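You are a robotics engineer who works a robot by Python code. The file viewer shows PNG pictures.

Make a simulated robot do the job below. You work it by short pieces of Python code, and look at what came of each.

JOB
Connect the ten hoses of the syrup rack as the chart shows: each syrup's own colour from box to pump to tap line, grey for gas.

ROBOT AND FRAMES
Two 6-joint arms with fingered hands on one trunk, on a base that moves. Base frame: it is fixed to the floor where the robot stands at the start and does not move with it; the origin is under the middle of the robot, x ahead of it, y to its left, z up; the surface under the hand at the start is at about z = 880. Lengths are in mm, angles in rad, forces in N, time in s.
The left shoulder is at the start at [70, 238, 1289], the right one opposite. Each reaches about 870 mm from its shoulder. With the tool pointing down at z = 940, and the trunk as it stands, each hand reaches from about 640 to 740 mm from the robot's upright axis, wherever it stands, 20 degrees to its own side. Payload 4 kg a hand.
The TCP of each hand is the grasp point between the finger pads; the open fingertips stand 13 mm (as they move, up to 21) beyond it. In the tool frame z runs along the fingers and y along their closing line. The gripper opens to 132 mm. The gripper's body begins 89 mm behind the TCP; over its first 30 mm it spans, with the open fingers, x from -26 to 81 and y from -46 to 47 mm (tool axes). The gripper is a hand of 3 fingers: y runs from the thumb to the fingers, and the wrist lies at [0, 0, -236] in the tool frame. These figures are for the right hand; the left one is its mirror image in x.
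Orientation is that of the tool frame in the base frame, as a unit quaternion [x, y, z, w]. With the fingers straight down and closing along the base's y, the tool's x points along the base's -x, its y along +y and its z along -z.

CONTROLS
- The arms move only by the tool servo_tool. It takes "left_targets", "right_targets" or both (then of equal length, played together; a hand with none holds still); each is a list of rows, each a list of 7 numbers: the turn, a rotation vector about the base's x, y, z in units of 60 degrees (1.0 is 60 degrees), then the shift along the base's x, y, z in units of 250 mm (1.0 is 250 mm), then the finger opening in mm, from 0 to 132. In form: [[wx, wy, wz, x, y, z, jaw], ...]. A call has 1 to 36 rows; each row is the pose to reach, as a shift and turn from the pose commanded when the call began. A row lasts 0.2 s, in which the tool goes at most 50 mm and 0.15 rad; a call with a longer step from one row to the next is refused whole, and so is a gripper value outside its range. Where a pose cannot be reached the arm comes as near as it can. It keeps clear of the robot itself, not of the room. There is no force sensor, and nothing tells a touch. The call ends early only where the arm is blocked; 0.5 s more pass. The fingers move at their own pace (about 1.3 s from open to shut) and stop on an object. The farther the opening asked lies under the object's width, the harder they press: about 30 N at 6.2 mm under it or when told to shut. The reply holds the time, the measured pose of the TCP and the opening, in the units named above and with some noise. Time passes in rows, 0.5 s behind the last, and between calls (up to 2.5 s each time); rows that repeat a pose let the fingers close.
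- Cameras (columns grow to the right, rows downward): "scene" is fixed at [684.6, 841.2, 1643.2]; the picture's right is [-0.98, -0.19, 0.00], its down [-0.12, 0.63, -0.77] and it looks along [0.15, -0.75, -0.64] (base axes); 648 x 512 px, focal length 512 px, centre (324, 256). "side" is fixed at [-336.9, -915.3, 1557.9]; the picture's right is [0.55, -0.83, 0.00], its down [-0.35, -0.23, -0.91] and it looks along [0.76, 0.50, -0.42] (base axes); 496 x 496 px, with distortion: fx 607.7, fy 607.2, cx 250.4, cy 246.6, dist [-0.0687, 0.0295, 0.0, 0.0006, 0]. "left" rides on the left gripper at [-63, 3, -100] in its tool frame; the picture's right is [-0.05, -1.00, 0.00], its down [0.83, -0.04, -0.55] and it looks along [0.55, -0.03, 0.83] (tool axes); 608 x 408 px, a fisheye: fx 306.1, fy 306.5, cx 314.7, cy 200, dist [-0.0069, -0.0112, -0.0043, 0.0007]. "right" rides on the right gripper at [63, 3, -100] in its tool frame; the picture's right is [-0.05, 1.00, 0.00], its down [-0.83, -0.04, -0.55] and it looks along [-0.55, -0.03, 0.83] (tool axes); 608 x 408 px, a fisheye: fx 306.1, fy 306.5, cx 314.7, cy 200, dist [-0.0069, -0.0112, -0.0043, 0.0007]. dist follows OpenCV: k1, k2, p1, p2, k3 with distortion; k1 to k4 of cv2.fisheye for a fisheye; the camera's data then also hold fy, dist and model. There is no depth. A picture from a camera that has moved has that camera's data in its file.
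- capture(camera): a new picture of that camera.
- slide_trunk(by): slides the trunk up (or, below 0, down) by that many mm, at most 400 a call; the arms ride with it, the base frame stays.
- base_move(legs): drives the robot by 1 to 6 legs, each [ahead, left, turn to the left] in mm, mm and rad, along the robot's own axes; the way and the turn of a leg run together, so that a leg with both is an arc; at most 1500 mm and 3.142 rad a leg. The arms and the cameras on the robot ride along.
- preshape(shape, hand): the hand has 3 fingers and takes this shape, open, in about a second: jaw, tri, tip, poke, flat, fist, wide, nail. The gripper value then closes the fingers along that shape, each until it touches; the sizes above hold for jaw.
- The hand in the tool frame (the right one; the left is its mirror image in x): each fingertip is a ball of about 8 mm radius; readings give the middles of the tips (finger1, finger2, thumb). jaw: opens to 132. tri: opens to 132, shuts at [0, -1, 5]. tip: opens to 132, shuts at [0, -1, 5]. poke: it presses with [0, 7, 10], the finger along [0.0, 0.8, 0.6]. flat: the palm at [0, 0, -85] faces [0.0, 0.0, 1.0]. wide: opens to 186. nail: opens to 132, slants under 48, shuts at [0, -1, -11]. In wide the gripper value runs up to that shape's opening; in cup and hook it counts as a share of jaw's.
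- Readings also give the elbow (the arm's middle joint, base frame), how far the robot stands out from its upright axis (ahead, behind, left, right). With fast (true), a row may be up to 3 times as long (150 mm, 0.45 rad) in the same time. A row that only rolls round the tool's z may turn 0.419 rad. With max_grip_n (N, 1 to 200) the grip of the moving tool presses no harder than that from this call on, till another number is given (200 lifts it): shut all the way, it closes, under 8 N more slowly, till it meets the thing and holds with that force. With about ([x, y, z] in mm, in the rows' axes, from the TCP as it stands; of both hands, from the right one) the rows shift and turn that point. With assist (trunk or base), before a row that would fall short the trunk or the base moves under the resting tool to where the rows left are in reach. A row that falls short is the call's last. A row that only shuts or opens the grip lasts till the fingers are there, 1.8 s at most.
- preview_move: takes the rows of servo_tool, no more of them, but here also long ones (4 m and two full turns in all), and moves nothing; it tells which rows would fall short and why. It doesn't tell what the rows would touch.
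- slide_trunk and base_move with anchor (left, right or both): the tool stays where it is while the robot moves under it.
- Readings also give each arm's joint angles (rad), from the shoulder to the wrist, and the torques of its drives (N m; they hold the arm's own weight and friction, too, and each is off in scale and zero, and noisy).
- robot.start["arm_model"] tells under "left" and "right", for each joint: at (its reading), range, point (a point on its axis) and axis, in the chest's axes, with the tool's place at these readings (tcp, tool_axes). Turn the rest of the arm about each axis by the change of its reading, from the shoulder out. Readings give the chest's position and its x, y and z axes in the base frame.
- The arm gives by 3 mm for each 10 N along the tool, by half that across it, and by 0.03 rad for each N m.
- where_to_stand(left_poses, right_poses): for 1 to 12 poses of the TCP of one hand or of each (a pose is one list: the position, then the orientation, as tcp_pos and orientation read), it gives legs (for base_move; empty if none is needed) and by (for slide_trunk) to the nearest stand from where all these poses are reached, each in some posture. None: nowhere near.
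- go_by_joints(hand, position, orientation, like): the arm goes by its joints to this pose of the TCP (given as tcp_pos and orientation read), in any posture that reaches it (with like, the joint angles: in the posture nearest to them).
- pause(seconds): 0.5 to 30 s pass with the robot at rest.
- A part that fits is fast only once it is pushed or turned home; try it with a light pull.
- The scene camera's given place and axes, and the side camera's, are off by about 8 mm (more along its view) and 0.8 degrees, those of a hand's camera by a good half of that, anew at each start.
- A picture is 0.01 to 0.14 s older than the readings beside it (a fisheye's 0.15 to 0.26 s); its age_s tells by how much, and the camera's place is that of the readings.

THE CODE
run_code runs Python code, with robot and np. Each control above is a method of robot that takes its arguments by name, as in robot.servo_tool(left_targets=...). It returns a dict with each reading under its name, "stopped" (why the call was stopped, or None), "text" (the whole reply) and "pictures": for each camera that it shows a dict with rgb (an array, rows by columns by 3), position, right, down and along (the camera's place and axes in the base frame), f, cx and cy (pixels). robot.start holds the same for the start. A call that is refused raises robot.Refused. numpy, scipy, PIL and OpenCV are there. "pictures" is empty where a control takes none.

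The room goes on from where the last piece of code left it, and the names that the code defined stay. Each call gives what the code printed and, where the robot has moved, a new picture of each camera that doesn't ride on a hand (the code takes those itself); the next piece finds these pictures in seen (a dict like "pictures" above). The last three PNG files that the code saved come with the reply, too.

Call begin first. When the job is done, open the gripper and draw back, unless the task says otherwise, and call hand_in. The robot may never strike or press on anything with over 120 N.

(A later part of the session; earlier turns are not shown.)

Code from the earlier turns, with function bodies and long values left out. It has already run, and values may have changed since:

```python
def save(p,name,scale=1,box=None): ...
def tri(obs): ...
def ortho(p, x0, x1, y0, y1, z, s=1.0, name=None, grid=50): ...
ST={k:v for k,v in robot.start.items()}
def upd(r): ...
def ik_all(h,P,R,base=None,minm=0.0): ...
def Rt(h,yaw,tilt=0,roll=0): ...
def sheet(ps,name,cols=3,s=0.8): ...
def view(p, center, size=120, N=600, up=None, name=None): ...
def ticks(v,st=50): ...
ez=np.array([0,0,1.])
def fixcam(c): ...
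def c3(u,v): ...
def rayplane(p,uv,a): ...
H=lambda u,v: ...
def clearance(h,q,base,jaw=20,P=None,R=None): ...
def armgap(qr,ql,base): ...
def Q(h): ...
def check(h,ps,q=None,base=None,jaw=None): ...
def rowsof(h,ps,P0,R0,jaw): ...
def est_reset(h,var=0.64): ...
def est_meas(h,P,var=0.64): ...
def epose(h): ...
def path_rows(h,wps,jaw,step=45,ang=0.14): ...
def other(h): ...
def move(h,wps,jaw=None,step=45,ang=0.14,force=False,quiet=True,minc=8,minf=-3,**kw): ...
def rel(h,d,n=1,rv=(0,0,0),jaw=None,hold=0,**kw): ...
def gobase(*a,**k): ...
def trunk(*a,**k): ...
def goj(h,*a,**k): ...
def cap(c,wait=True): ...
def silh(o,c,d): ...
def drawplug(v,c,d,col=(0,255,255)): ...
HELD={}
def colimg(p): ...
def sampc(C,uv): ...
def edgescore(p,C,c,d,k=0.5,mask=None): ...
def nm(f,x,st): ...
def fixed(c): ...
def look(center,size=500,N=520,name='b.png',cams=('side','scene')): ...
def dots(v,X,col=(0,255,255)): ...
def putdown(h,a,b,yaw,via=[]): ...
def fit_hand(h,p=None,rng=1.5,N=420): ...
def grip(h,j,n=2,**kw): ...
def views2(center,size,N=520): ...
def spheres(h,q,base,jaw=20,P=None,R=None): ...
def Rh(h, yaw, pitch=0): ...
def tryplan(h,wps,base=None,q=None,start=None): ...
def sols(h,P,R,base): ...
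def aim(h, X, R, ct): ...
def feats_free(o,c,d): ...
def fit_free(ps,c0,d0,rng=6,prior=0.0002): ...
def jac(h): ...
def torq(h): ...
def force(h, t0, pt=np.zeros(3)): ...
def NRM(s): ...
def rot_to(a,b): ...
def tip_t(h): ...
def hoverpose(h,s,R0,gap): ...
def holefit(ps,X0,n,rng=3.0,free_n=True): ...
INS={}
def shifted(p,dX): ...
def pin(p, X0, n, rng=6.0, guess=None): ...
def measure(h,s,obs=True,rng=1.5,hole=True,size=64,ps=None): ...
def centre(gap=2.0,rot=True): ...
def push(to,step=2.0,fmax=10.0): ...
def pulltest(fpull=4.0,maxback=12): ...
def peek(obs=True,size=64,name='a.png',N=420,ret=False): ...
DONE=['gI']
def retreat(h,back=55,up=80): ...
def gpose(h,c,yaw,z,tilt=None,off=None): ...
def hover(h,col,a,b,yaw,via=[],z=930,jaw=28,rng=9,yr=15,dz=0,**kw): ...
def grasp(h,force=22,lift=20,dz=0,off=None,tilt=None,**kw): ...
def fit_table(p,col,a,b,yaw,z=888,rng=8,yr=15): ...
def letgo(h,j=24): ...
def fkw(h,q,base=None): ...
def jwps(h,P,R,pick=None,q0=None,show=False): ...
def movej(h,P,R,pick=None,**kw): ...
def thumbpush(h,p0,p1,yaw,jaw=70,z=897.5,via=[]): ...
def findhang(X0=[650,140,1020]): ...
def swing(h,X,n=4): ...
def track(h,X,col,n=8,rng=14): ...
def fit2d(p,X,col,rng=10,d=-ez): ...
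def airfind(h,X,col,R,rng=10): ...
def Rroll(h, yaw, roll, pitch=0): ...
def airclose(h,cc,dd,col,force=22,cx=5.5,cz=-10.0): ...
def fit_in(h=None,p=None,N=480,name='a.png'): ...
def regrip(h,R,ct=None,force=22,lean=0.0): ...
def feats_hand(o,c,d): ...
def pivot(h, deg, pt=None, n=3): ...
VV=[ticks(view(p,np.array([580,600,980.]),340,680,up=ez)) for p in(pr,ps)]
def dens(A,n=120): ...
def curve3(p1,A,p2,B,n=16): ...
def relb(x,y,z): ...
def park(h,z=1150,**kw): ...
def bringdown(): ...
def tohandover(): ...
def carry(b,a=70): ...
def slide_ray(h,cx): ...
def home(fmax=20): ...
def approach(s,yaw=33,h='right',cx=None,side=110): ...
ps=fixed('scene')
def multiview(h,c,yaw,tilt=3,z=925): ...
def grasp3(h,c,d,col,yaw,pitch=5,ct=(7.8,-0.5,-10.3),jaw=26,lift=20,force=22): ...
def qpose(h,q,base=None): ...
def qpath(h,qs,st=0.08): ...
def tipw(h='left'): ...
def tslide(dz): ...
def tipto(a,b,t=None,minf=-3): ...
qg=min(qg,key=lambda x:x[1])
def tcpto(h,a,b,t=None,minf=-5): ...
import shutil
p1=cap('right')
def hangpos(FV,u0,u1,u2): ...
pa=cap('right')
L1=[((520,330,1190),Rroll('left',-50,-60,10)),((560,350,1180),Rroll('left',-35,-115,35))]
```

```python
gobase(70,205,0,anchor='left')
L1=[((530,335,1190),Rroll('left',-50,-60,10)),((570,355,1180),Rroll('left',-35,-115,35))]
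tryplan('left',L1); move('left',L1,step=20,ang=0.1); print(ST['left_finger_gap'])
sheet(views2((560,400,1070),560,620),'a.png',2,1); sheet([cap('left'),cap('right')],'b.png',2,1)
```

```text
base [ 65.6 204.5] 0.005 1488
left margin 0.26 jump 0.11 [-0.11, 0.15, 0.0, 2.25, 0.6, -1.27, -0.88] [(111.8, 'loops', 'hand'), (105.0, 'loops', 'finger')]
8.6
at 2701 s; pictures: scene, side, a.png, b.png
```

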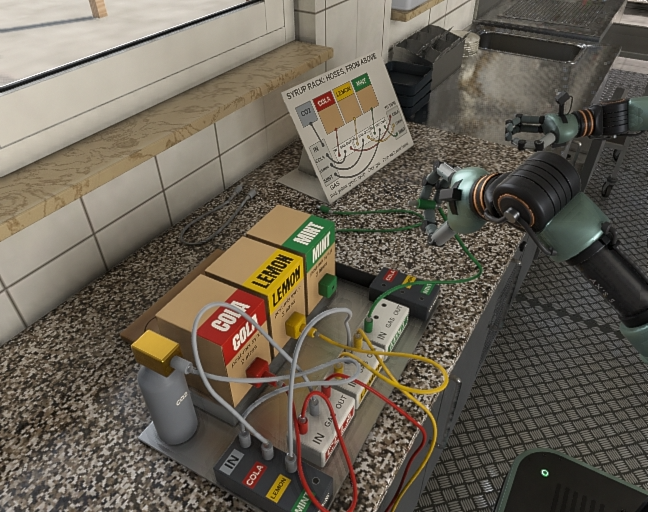

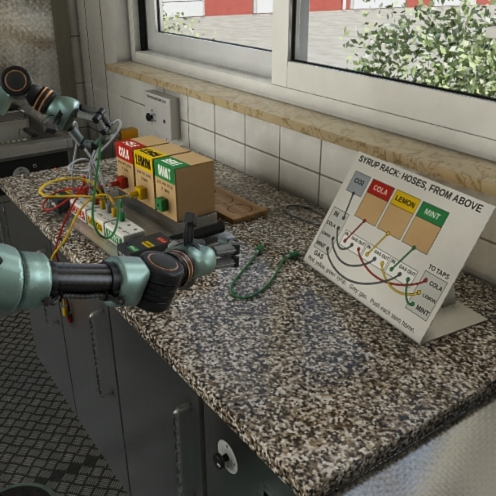

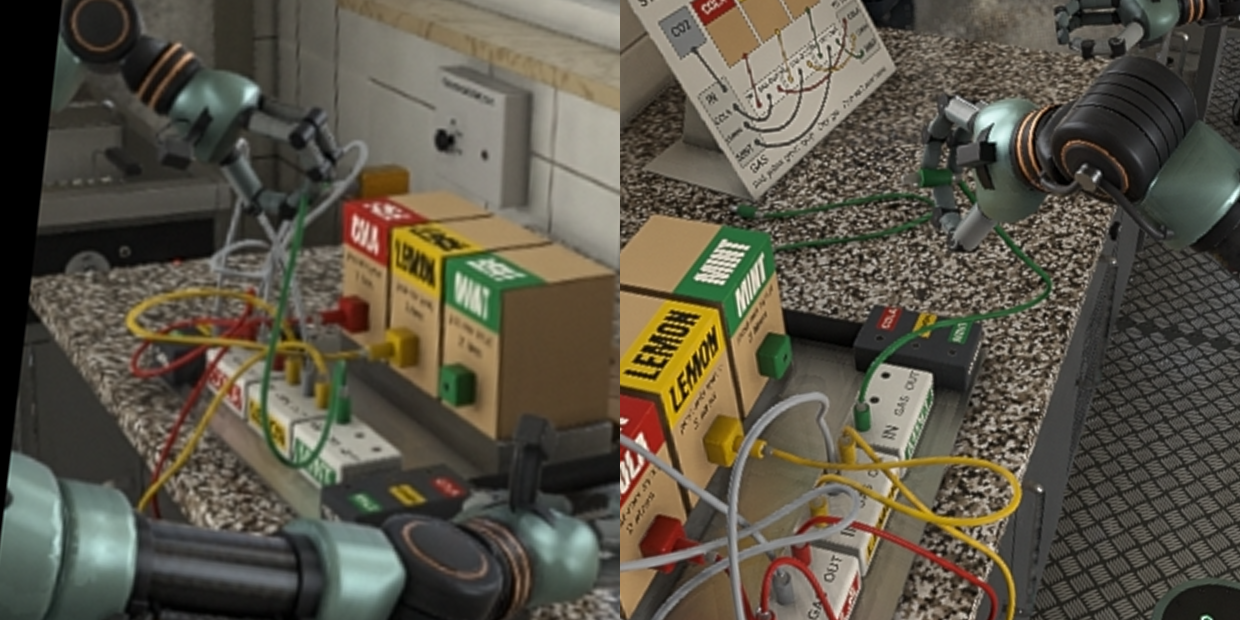

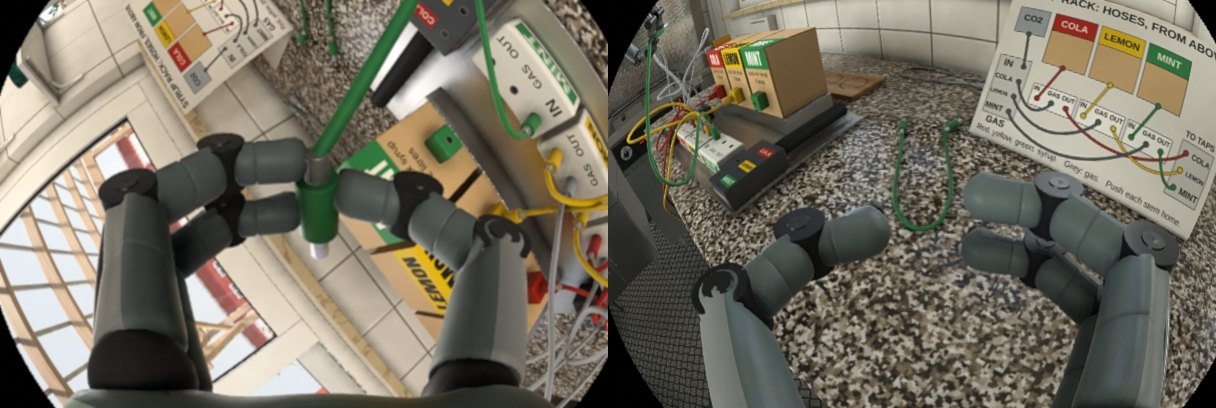

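```python
gobase(120,172,0,anchor='left')
L2=[((610,430,1170),Rt('left',0,38)),((650,410,1115),Rt('left',0,16))]
tryplan('left',L2); move('left',L2,step=15,ang=0.08); print(ST['left_finger_gap'])
v=fit_hand('left')
sheet(views2((580,400,1030),480,620),'a.png',2,1); sheet([cap('left'),v],'b.png',2,1)
```

```text
base [119.  172.2] -0.007 1487
left margin 0.11 jump 0.17 [0.28, 0.01, 0.0, 1.9, 0.01, -1.89, -1.56] [(106.9, 'loops', 'hand'), (49.5, 'loops', 'finger')]
8.6
left held c [  7.9  -0.9 -10.2] yaw -4.6 pitch 6.8 shift [-0.2 -0.  -0.9  0. ] score 0.47 y [11.5, 13.3, -13.0]
Traceback (most recent call last):
  File "code287", line 5, in <module>
    sheet(views2((580,400,1030),480,620),'a.png',2,1); sheet([cap('left'),v],'b.png',2,1)
                                                       ~~~~~^^^^^^^^^^^^^^^^^^^^^^^^^^^^^
  File "code8", line 21, in sheet
    Image.fromarray(np.vstack([np.hstack(ims[i:i+cols]) for i in range(0,len(ims),cols)])).save(name)
                               ~~~~~~~~~^^^^^^^^^^^^^^^
ValueError: all the input array dimensions except for the concatenation axis must match exactly, but along dimension 0, the array at index 0 has size 408 and the array at index 1 has size 420
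at 2709 s; pictures: scene, side, a.png
```

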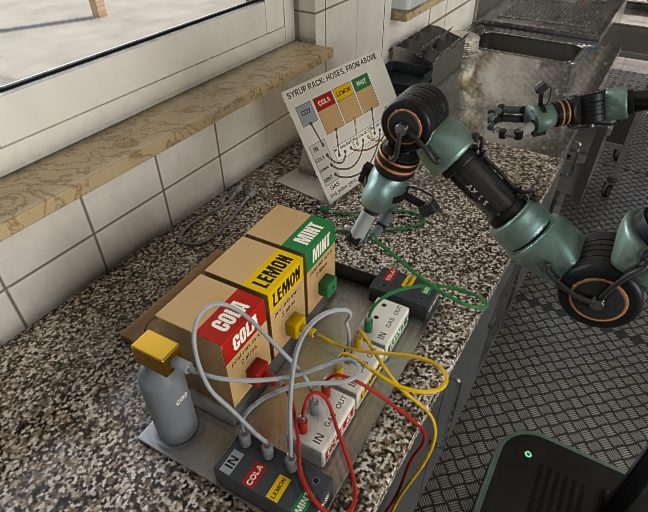

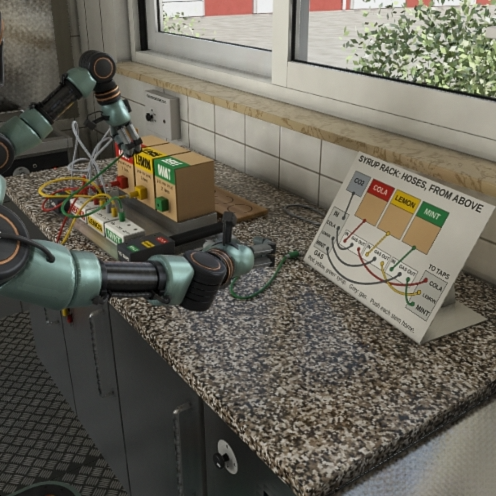

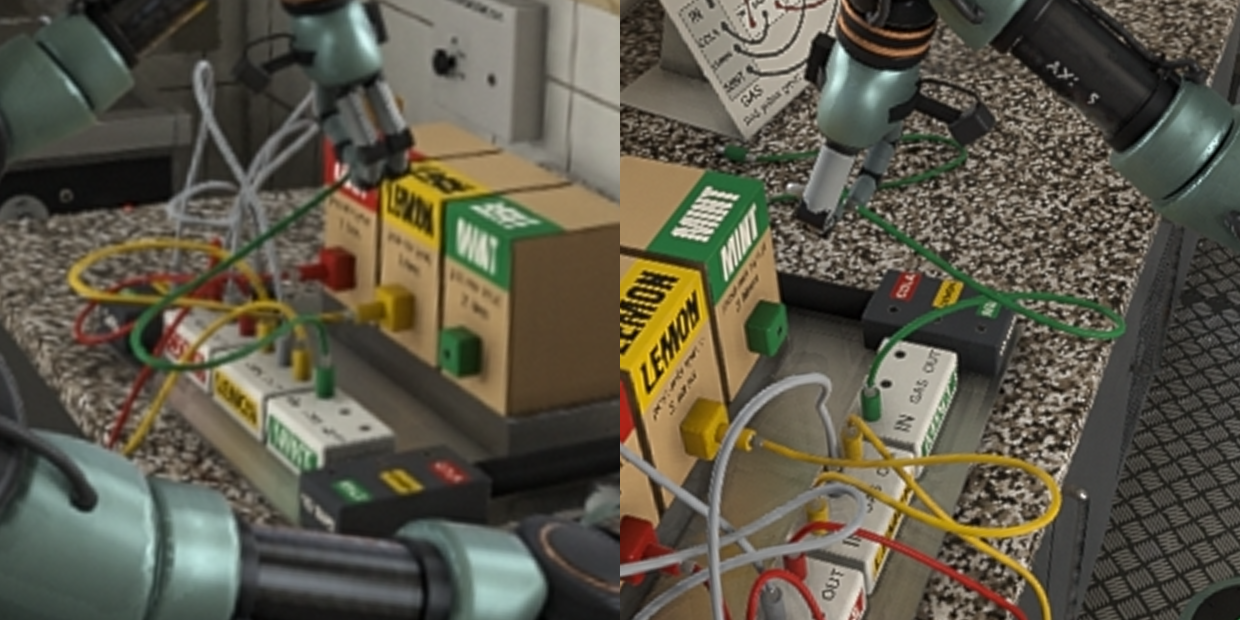

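```python
slide_ray('left',8.0)
PH,RH=hoverpose('left','bM',Rt('left',2,2),12); print(PH,RH[:,2]*100)
W=[(PH+[-8,3,70],RH),(PH+[-3,0,20],RH),(PH,RH)]; tryplan('left',W)
move('left',W,step=12,ang=0.08,minf=-8,minc=3)
v=fit_hand('left'); slide_ray('left',8.0); measure('left','bM',obs=False); save(v,'b.png')
```

```text
c_t [  8.   -0.9 -10.2]
[666.5 393.8 958.2] [ 11.8  -0.3 -99.3]
left margin 0.17 jump 0.18 [0.32, -0.03, 0.0, 1.34, -0.03, -1.54, -1.61] [(47.0, 'boxes', 'hand'), (22.9, 'spouts', 'finger')]
left held c [ 8.4 -1.  -9.8] yaw -4.7 pitch 9.0 shift [ 0.5  0.   0.1 -2.3] score 0.46 y [11.5, 13.3, -13.0]
c_t [  8.   -0.9 -10.3]
pins [([0.0, -0.5, 0.0], np.float64(0.97))]
tip-hole [-11.6   0.2  -1.8] axis err deg [-0.1  0.3 -2.5] c_t [  8.   -0.9 -10.3] d_t [98.4 -8.2 15.7]
at 2714 s; pictures: scene, side, a.png, b.png
```

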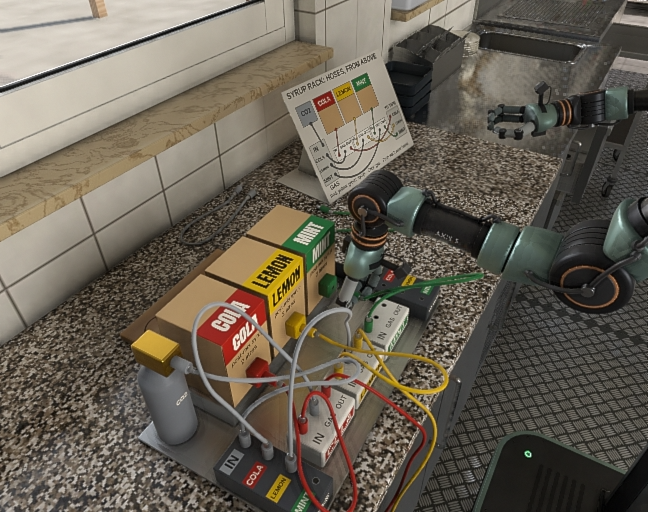

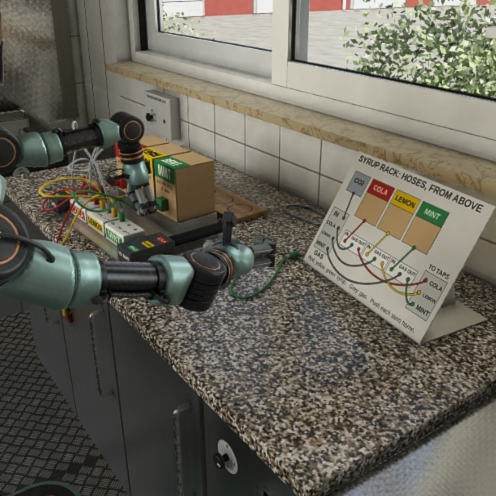

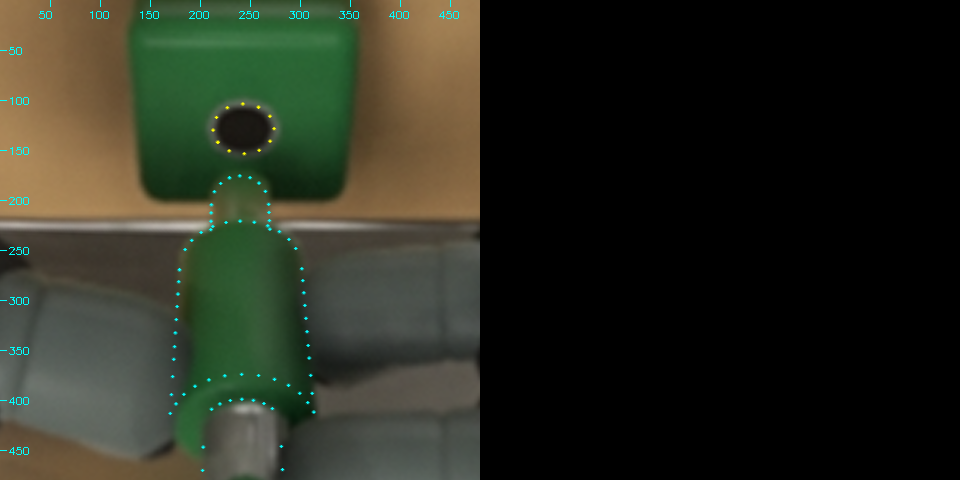

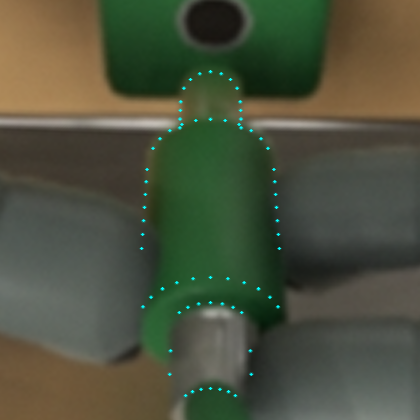

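```python
centre(3); push(12,1.5,7); v=fit_in()
```

```text
-1.5/-0.3 F0.3 lat[0, 0, 0] | 0.0/0.1 F0.5 lat[0, 0, 0] | 1.5/2.2 F0.8 lat[0, 0, -1] | 3.0/3.3 F0.2 lat[0, 0, 0] | 4.5/4.5 F1.7 lat[0, -1, -1] | 6.0/6.8 F1.6 lat[0, -1, 1] | 7.5/6.7 F3.5 lat[0, -1, 0] | 9.0/7.3 F4.9 lat[0, -1, 0] | 10.5/8.7 F6.1 lat[0, -1, -1] | 12.0/11.6 F3.0 lat[0, -1, 2]
depth 11.3 lean away 3.5 left 1.9 off -0.1 -0.5 score 0.50 c_t [  8.4  -0.8 -10.2] d_t [ 98.9 -10.9  10. ]
at 2723 s; pictures: scene, side, a.png
```

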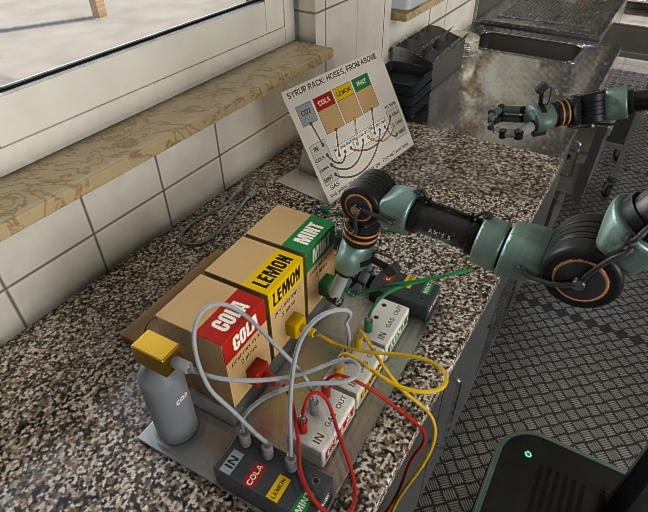

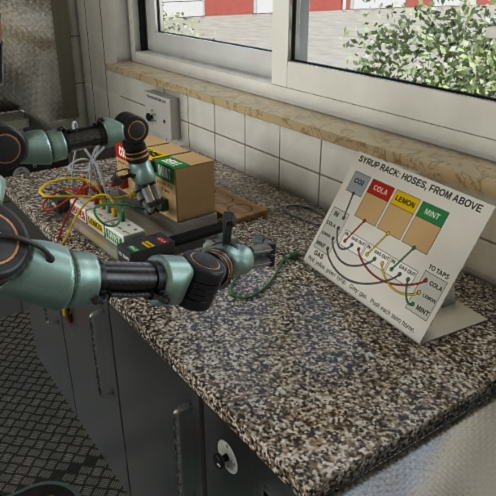

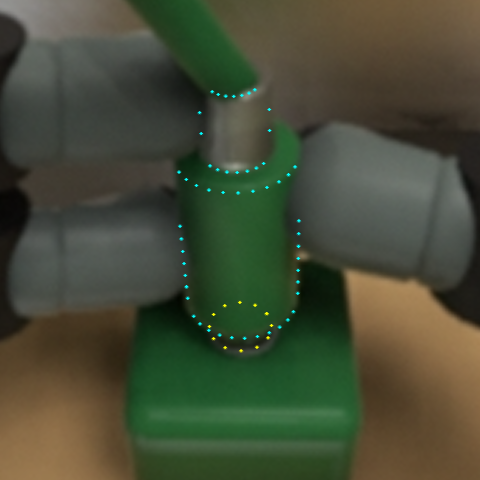

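```python
push(29,1.5,20); v1=fit_in(name=None); pulltest(4,18); v2=fit_in(name=None); sheet([v1,v2],'a.png',2,1)
```

```text
13.5/12.5 F4.4 lat[0, -1, 0] | 15.0/12.6 F6.6 lat[0, -1, -1] | 16.5/13.3 F7.8 lat[0, -1, 0] | 18.0/13.8 F9.9 lat[0, -1, 0] | 19.5/14.2 F13.3 lat[0, -1, -2] | 21.0/15.4 F14.8 lat[0, -1, -3] | 22.5/15.8 F17.6 lat[0, -1, -4] | 24.0/15.9 F17.9 lat[0, -2, -2] | 25.5/19.8 F15.4 lat[0, -2, -2] | 27.0/19.9 F14.4 lat[0, -2, 0] | 28.5/20.1 F19.5 lat[0, -2, -4] | 29.0/20.1 F19.2 lat[0, -2, -3]
depth 16.1 lean away 1.2 left 1.3 off -0.1 -0.9 score 0.44 c_t [  6.6  -0.7 -11.4] d_t [ 98.6 -10.   13.6]
pull 27.0/20.1 F17.8 | 25.0/19.7 F14.4 | 23.0/19.5 F10.9 | 21.0/19.3 F6.1 | 19.0/19.2 F2.9 | 18.0/18.8 F1.7 | 17.0/18.6 F-1.2 | 16.0/18.5 F-2.2 | 15.0/18.4 F-3.9 | 14.0/18.3 F-5.6
depth 17.9 lean away 2.4 left 1.8 off -0.2 -0.4 score 0.45 c_t [ 9.  -1.2 -9. ] d_t [ 98.7 -10.7  12.1]
at 2735 s; pictures: scene, side, a.png
```

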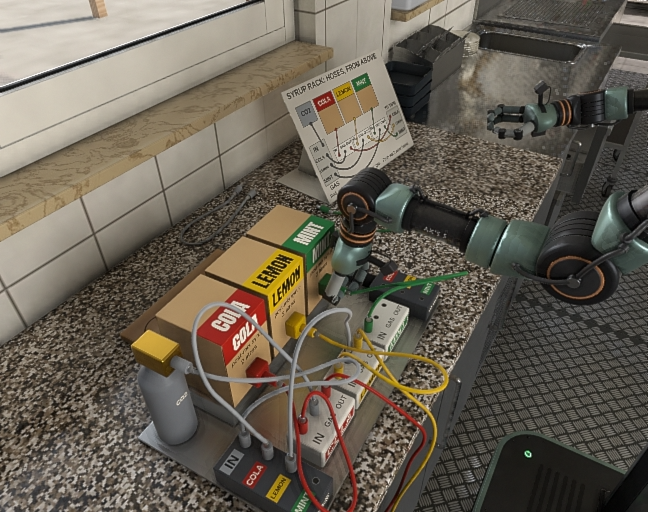

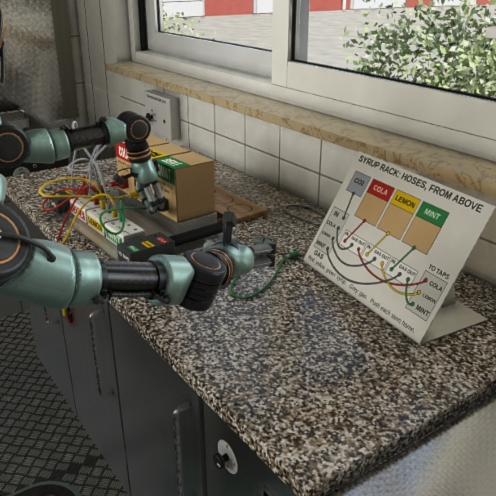

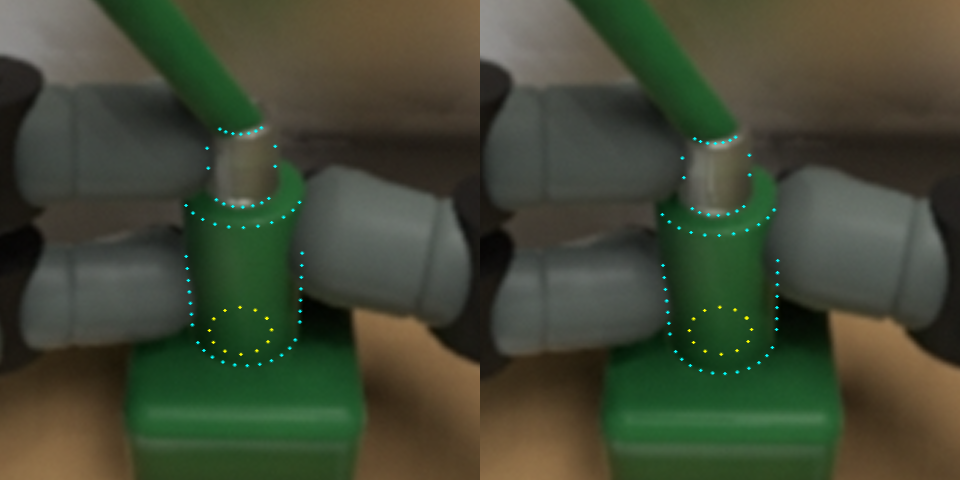

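```python
letgo('left',40); DONE.append('bM'); HELD.pop('left')
est_reset('left'); P,R=epose('left')
move('left',[(P+[-2,0,45],R)],step=10,minf=-8,minc=0); pa=cap('left')
move('left',[(P+[-5,0,130],R)],step=20,minf=-8,minc=0); pb=cap('left')
move('left',[((660,410,1200),Rt('left',5,35))],step=25); pc=cap('left')
sheet(views2((580,400,1000),480,620),'a.png',2,1); sheet([pa,pb,pc],'b.png',2,1)
```

```text
at 2744 s; pictures: scene, side, a.png, b.png
```

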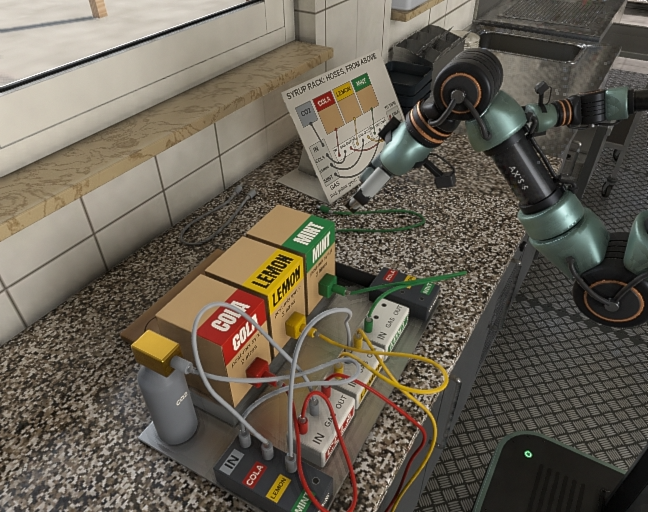

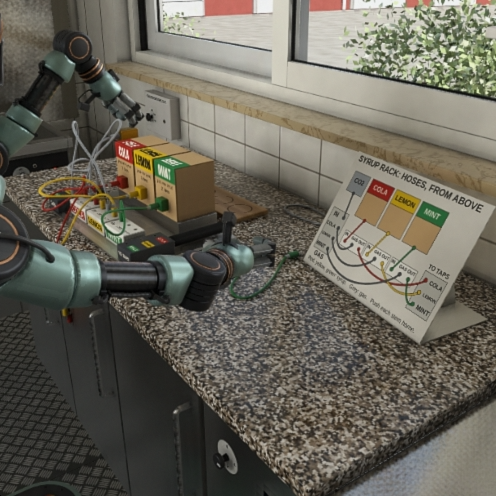

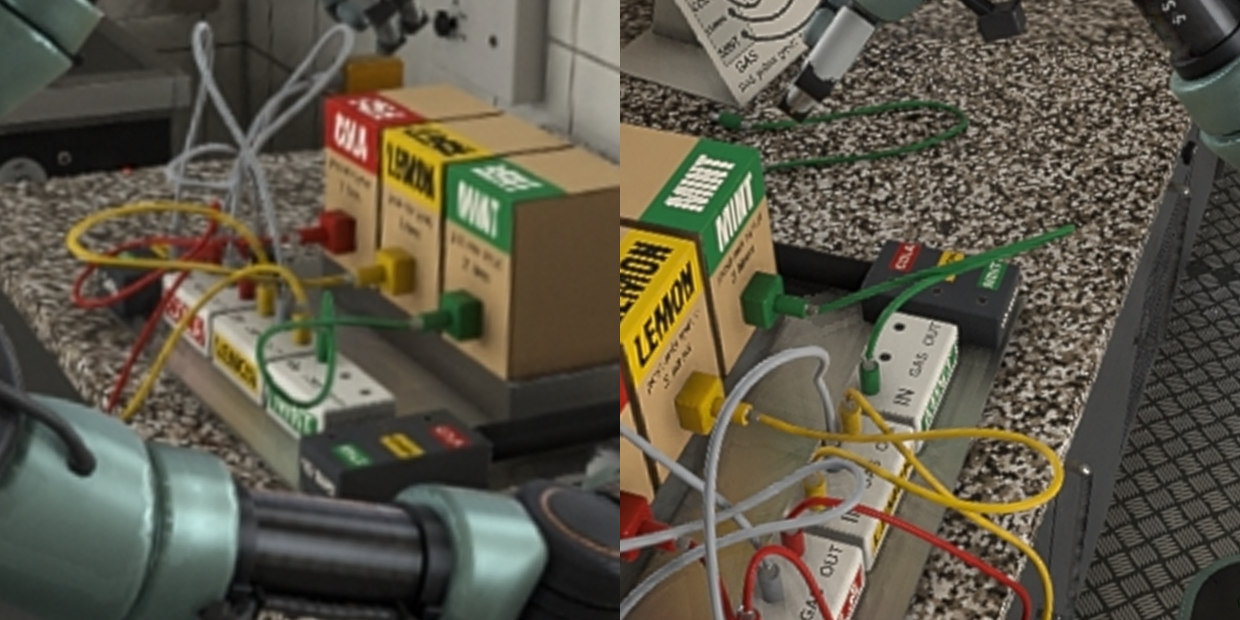

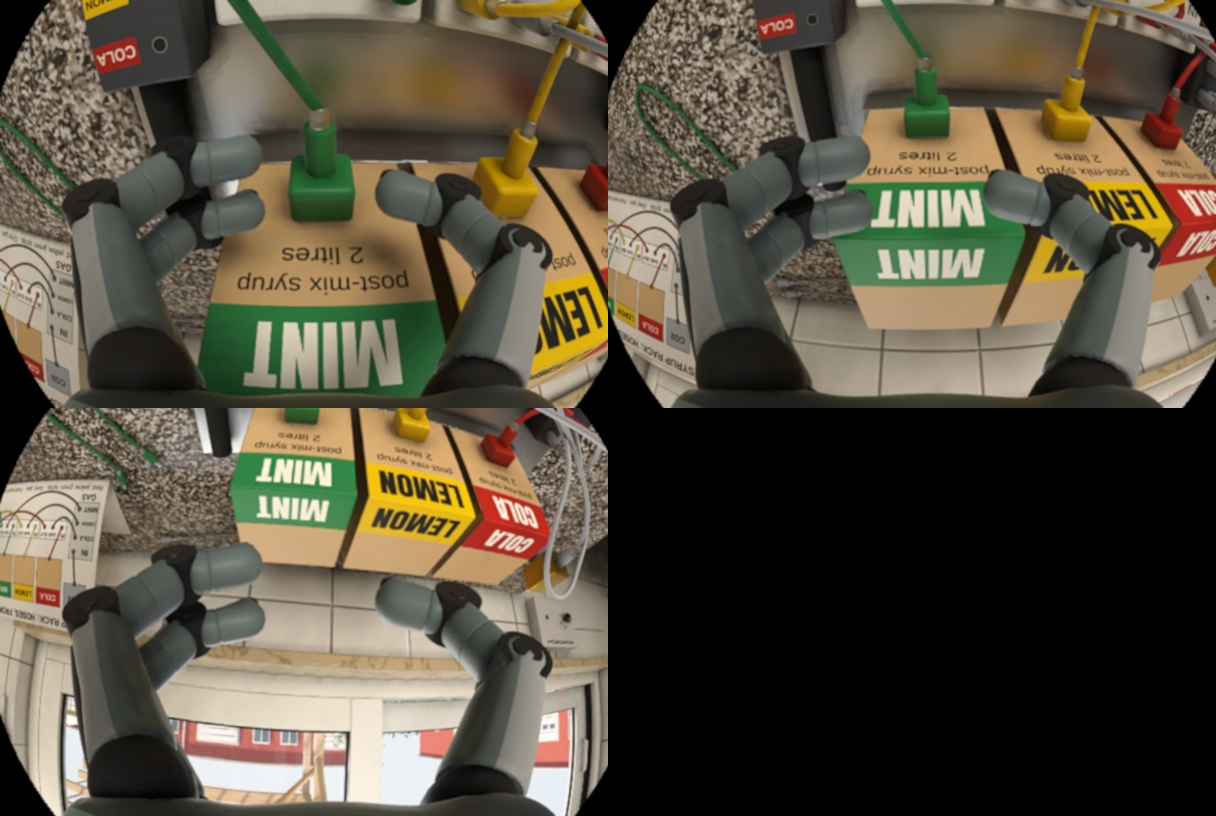

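```python
move('left',[((540,400,1130),Rt('left',0,-5))],step=25,jaw=60)
p1=cap('left'); save(p1,'a.png',scale=2)
ps,pd=fixed('scene'),fixed('side')
print(tri([(ps,(467,273)),(pd,(118,226))]))
sheet([ticks(view(x,np.array([560,350,980.]),300,600,up=ez)) for x in (ps,pd)],'b.png',2,1)
```

```text
Traceback (most recent call last):
  File "code292", line 1, in <module>
    move('left',[((540,400,1130),Rt('left',0,-5))],step=25,jaw=60)
    ~~~~^^^^^^^^^^^^^^^^^^^^^^^^^^^^^^^^^^^^^^^^^^^^^^^^^^^^^^^^^^
  File "code28", line 24, in move
    if mm<0.0: raise Exception(f'path out of reach: margin {mm} at {j}/{len(ps)} q {np.round(q,2).tolist()}')
               ^^^^^^^^^^^^^^^^^^^^^^^^^^^^^^^^^^^^^^^^^^^^^^^^^^^^^^^^^^^^^^^^^^^^^^^^^^^^^^^^^^^^^^^^^^^^^^
Exception: path out of reach: margin -0.35286701184058034 at 0.1188026761752714/6 q [0.25, -0.04, 0.0, 2.02, -0.05, -2.36, -1.59]
at 2744 s; pictures: none, as the robot has not moved
```

```python
gobase(60,200,0)
movej('left',np.array([540,420,1230.]),Rh('left',-35,25),pick=lambda q:q[5]<0,jaw=60)
p1=cap('left'); save(p1,'a.png',scale=2)
ps,pd=fixed('scene'),fixed('side')
VV=[view(x,np.array([560,350,980.]),300,600,up=ez) for x in (ps,pd)]
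sheet([ticks(x) for x in VV],'b.png',2,1)
```

```text
base [ 58.3 199.5] 0.011 1486
Traceback (most recent call last):
  File "code293", line 2, in <module>
    movej('left',np.array([540,420,1230.]),Rh('left',-35,25),pick=lambda q:q[5]<0,jaw=60)
    ~~~~~^^^^^^^^^^^^^^^^^^^^^^^^^^^^^^^^^^^^^^^^^^^^^^^^^^^^^^^^^^^^^^^^^^^^^^^^^^^^^^^^
  File "code84", line 16, in movej
    W,q1=jwps(h,P,R,pick); kw.setdefault('minc',25); kw.setdefault('minf',25); r=move(h,W,**kw)
                                                                                 ~~~~^^^^^^^^^^
  File "code28", line 25, in move
    if cl[0][0]<minc or cl[1][0]<minf: raise Exception(f'clearance {cl}')
                                       ^^^^^^^^^^^^^^^^^^^^^^^^^^^^^^^^^^
Exception: clearance [(102.0, 'loops', 'hand'), (18.9, 'loops', 'finger')]
at 2746 s; pictures: scene, side
```

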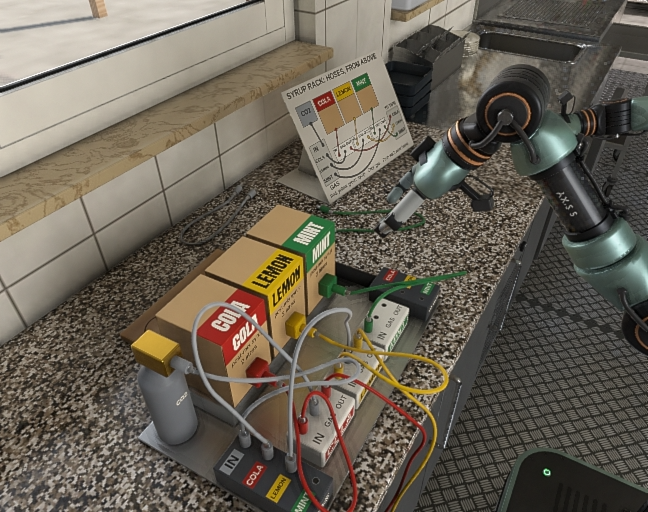

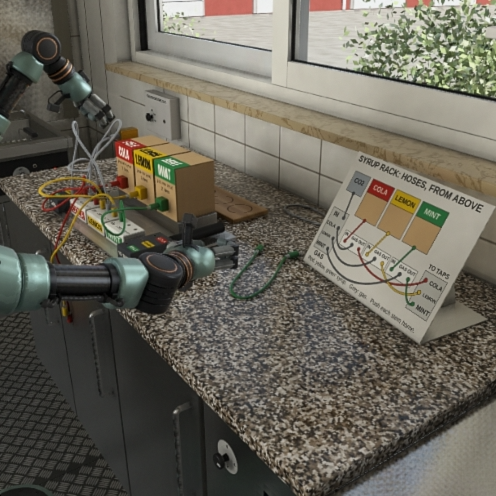

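```python
gobase(0,170,0)
movej('left',np.array([500,340,1230.]),Rh('left',-35,25),pick=lambda q:q[5]<0,jaw=60)
p1=cap('left'); save(p1,'a.png',scale=2)
ps,pd=fixed('scene'),fixed('side')
VV=[view(x,np.array([560,350,980.]),300,600,up=ez) for x in (ps,pd)]
sheet([ticks(x) for x in VV],'b.png',2,1)
```

```text
base [ -3.2 172.6] -0.013 1488
at 2756 s; pictures: scene, side, a.png, b.png
```

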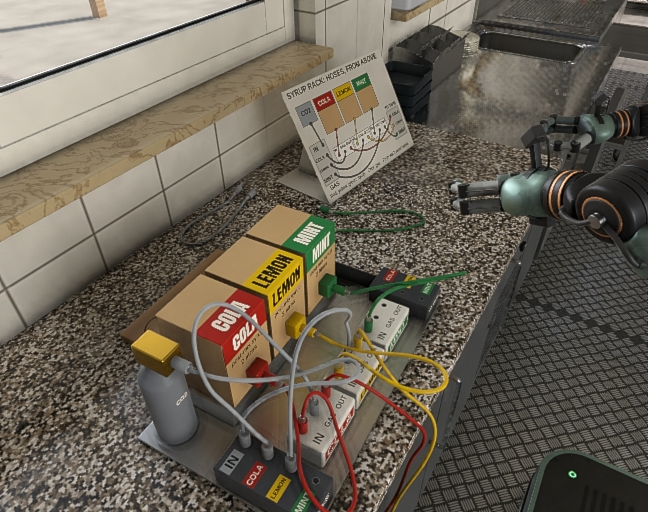

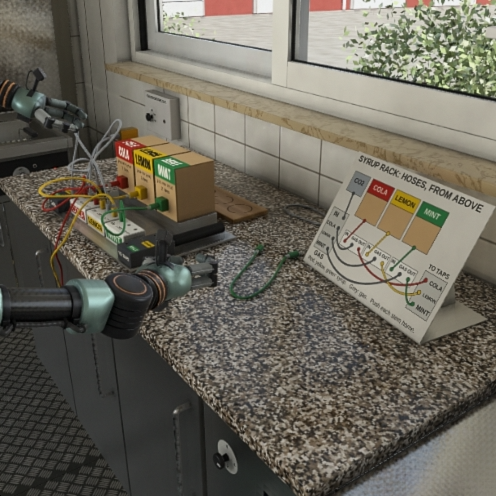

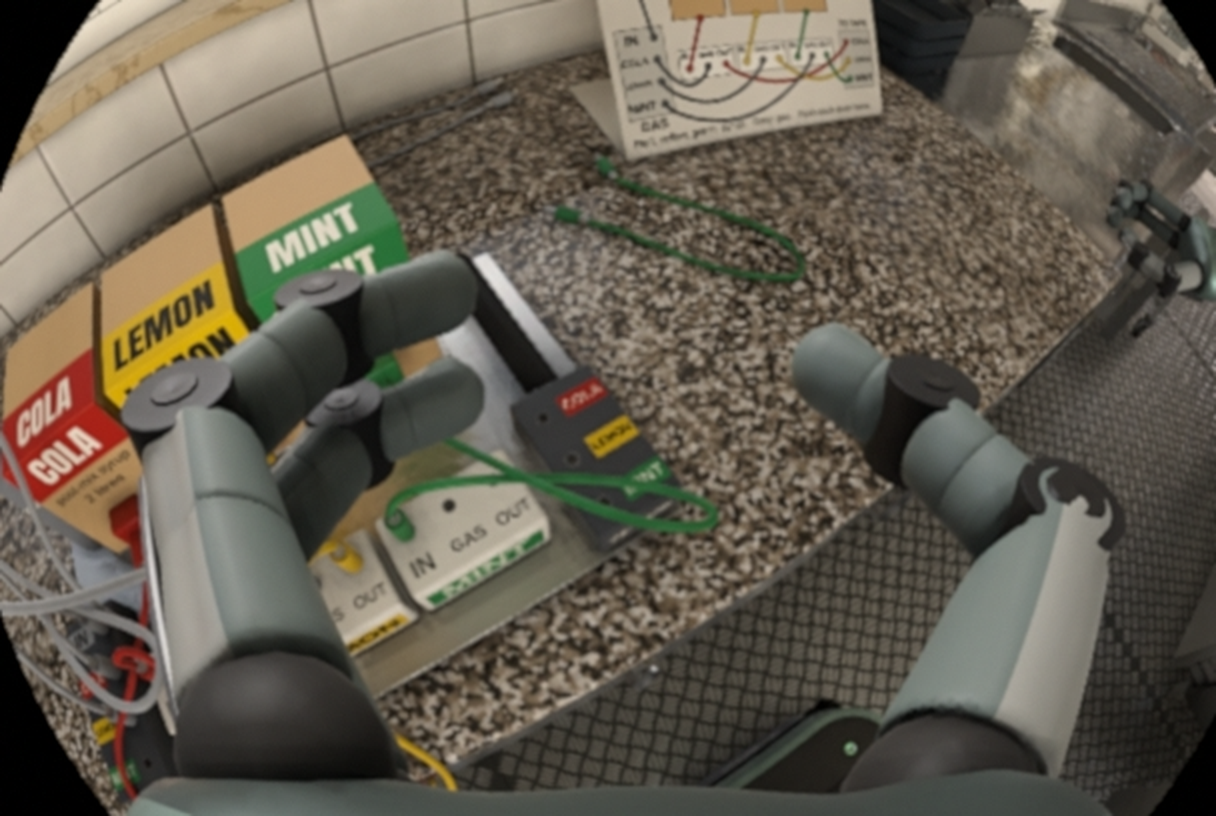

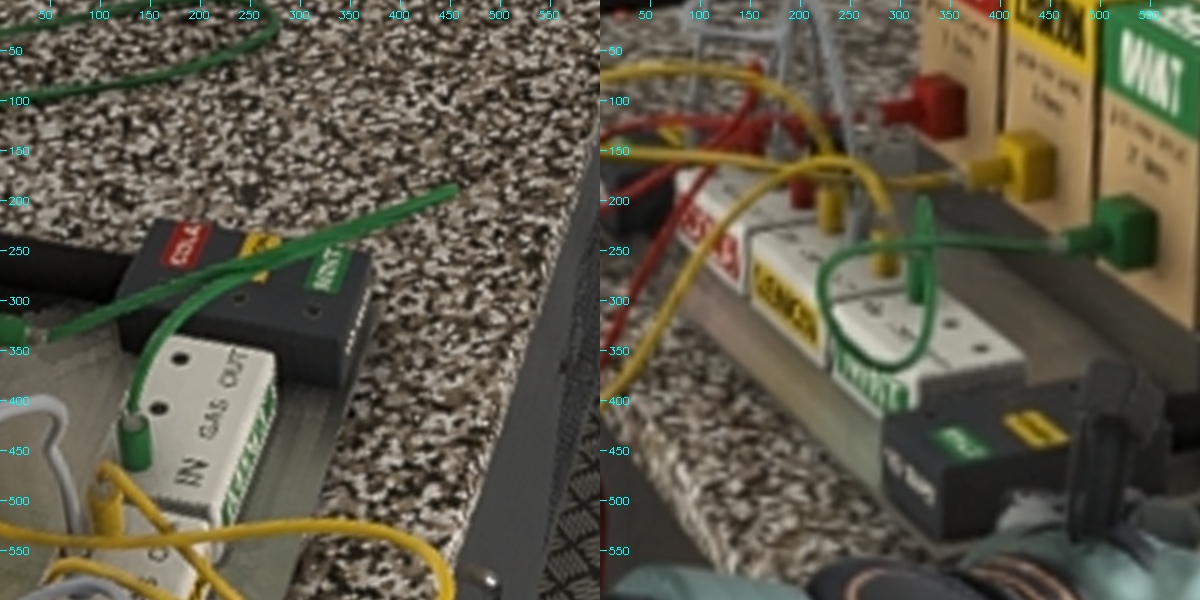

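```python
gobase(0,-40,0)
RS=Rt('left',0,18)
movej('left',np.array([550,200,1100.]),RS,pick=lambda q:q[5]<0,jaw=10)
W=[((560,190,950),RS),((545,320,950),RS),((525,410,950),RS),((520,450,950),RS)]; tryplan('left',W)
move('left',W[:1],step=20); s0=fixed('scene')
move('left',W[1:3],step=12); s1=fixed('scene')
sheet([view(x,np.array([560,400,980.]),420,500,up=ez) for x in (s0,s1,fixed('side'))],'b.png',3,1)
```

```text
base [ -4.9 -45.7] 0.002 1488
left margin 0.33 jump 0.13 [0.2, 0.59, 0.0, 1.21, 0.65, -1.16, -1.79] [(90.6, 'loops', 'fore'), (23.7, 'taps', 'finger')]
at 2773 s; pictures: scene, side, b.png
```

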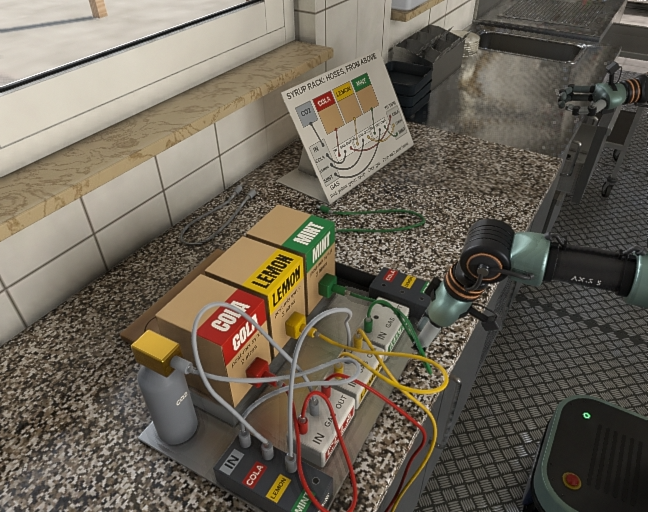

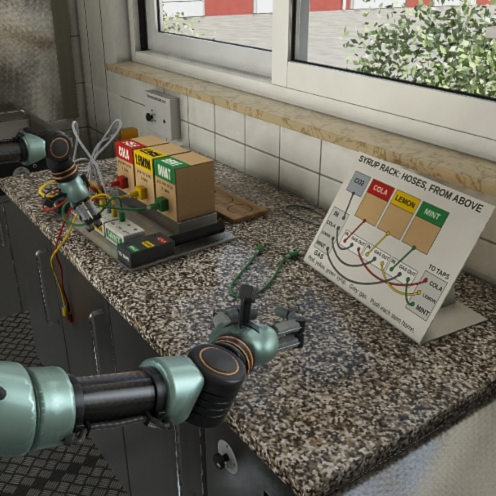

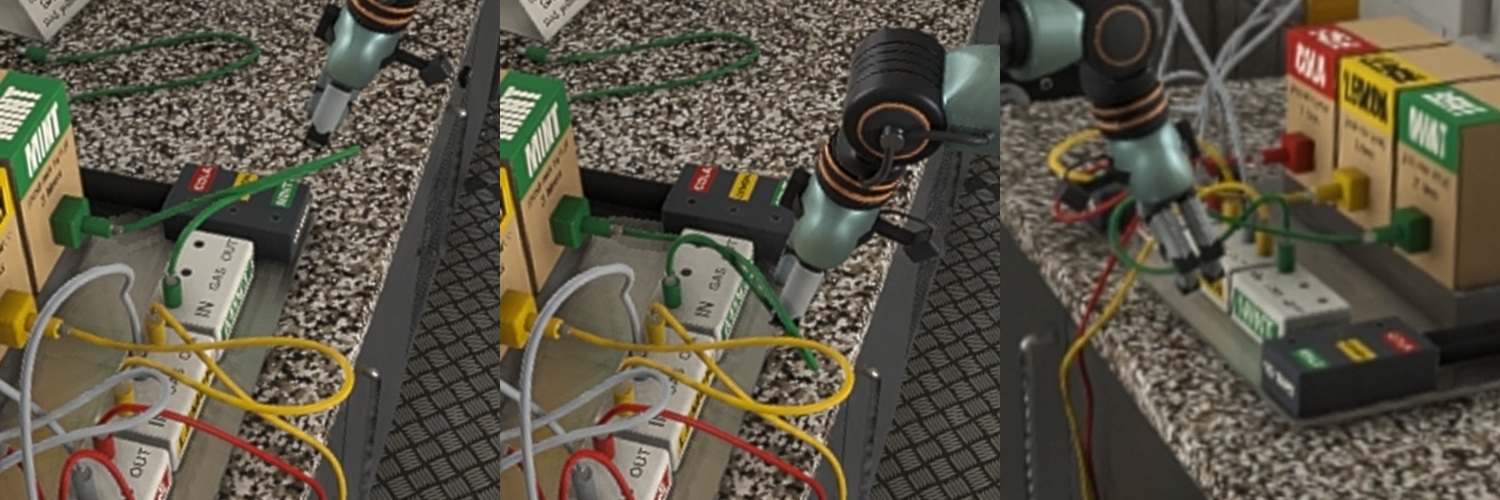

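```python
move('left',[((555,425,950),RS),((548,462,950),RS)],step=10,minf=-3,minc=0); upd(robot.pause(seconds=3)); s0=fixed('scene')
move('left',[((540,340,955),RS),((540,300,1080),RS)],step=10,minf=-3,minc=0); upd(robot.pause(seconds=2)); s1=fixed('scene')
sheet([view(x,np.array([560,400,980.]),420,500,up=ez) for x in (s0,s1,fixed('side'))],'b.png',3,1)
```

```text
at 2786 s; pictures: scene, side, b.png
```

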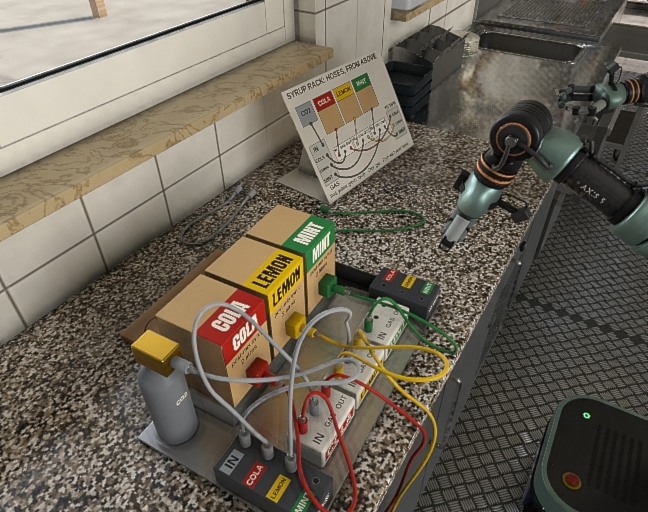

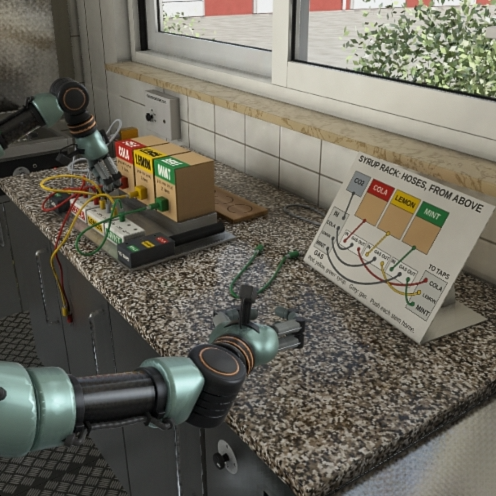

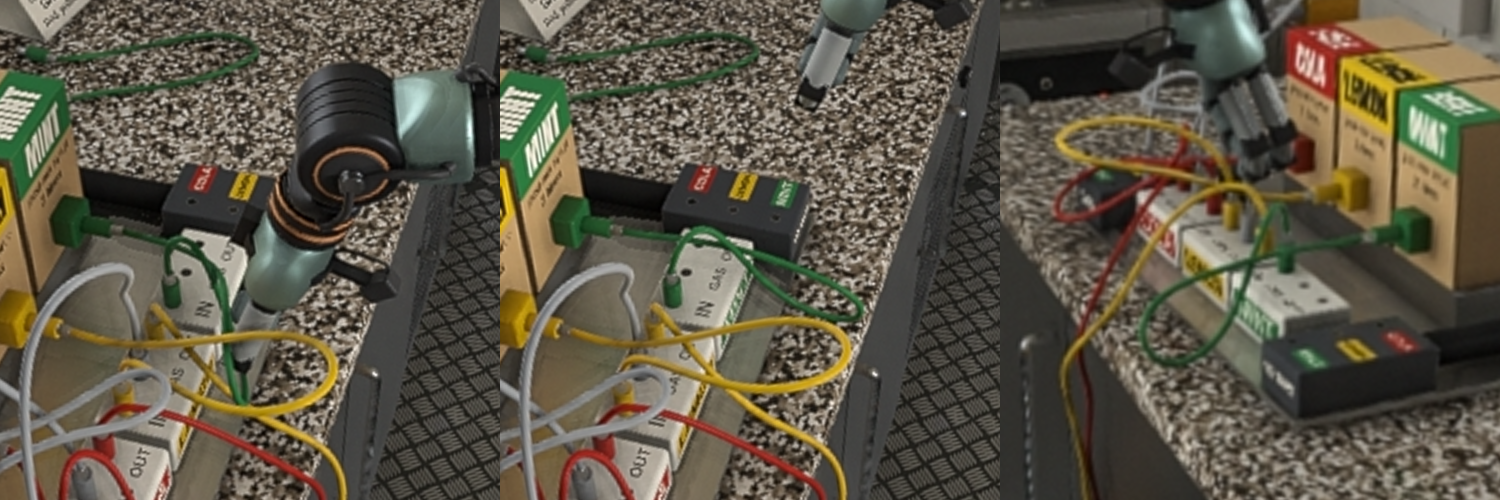

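```python
move('left',[((540,250,1200),Rt('left',0,40))],step=30)
movej('right',relb(500,-230,1230),Rh('right',10,5),pick=lambda q:q[5]<0)
gobase(-20,150,-0.8); gobase(0,450,-np.pi/2)
upd(robot.preshape(shape='jaw',hand='left')); grip('left',25)
ortho(fixed('scene'),1000,1230,20,420,888,s=2.5,name='a.png')
base=np.array([248,372,-np.pi/2,1290]); R=Rt('left',-75,0,14); P=np.array([1135,112,893.])-R@np.array([6,-.5,4.5])
sols('left',P,R,base)
qg=[x for x in ik_all('left',P,R,base) if x[5]<0]; qg=min(qg,key=lambda x:x[1]); print(np.round(Q('left'),2).tolist())
W=qpath('left',[[0.4,1.0,0,1.9,0.8,-1.2,-1.8],[0.45,1.25,0,0.8,1.1,-1.1,-2.1],qg])
tryplan('left',W); print([np.round(w[0]).tolist() for w in W[::3]])
```

```text
base [-11.6 152.5] -0.804 1488
base [ -0.3 445.6] -1.59 1487
Traceback (most recent call last):
  File "code297", line 8, in <module>
    qg=[x for x in ik_all('left',P,R,base) if x[5]<0]; qg=min(qg,key=lambda x:x[1]); print(np.round(Q('left'),2).tolist())
                                                          ~~~^^^^^^^^^^^^^^^^^^^^^^
ValueError: min() iterable argument is empty
at 2804 s; pictures: scene, side, a.png
```

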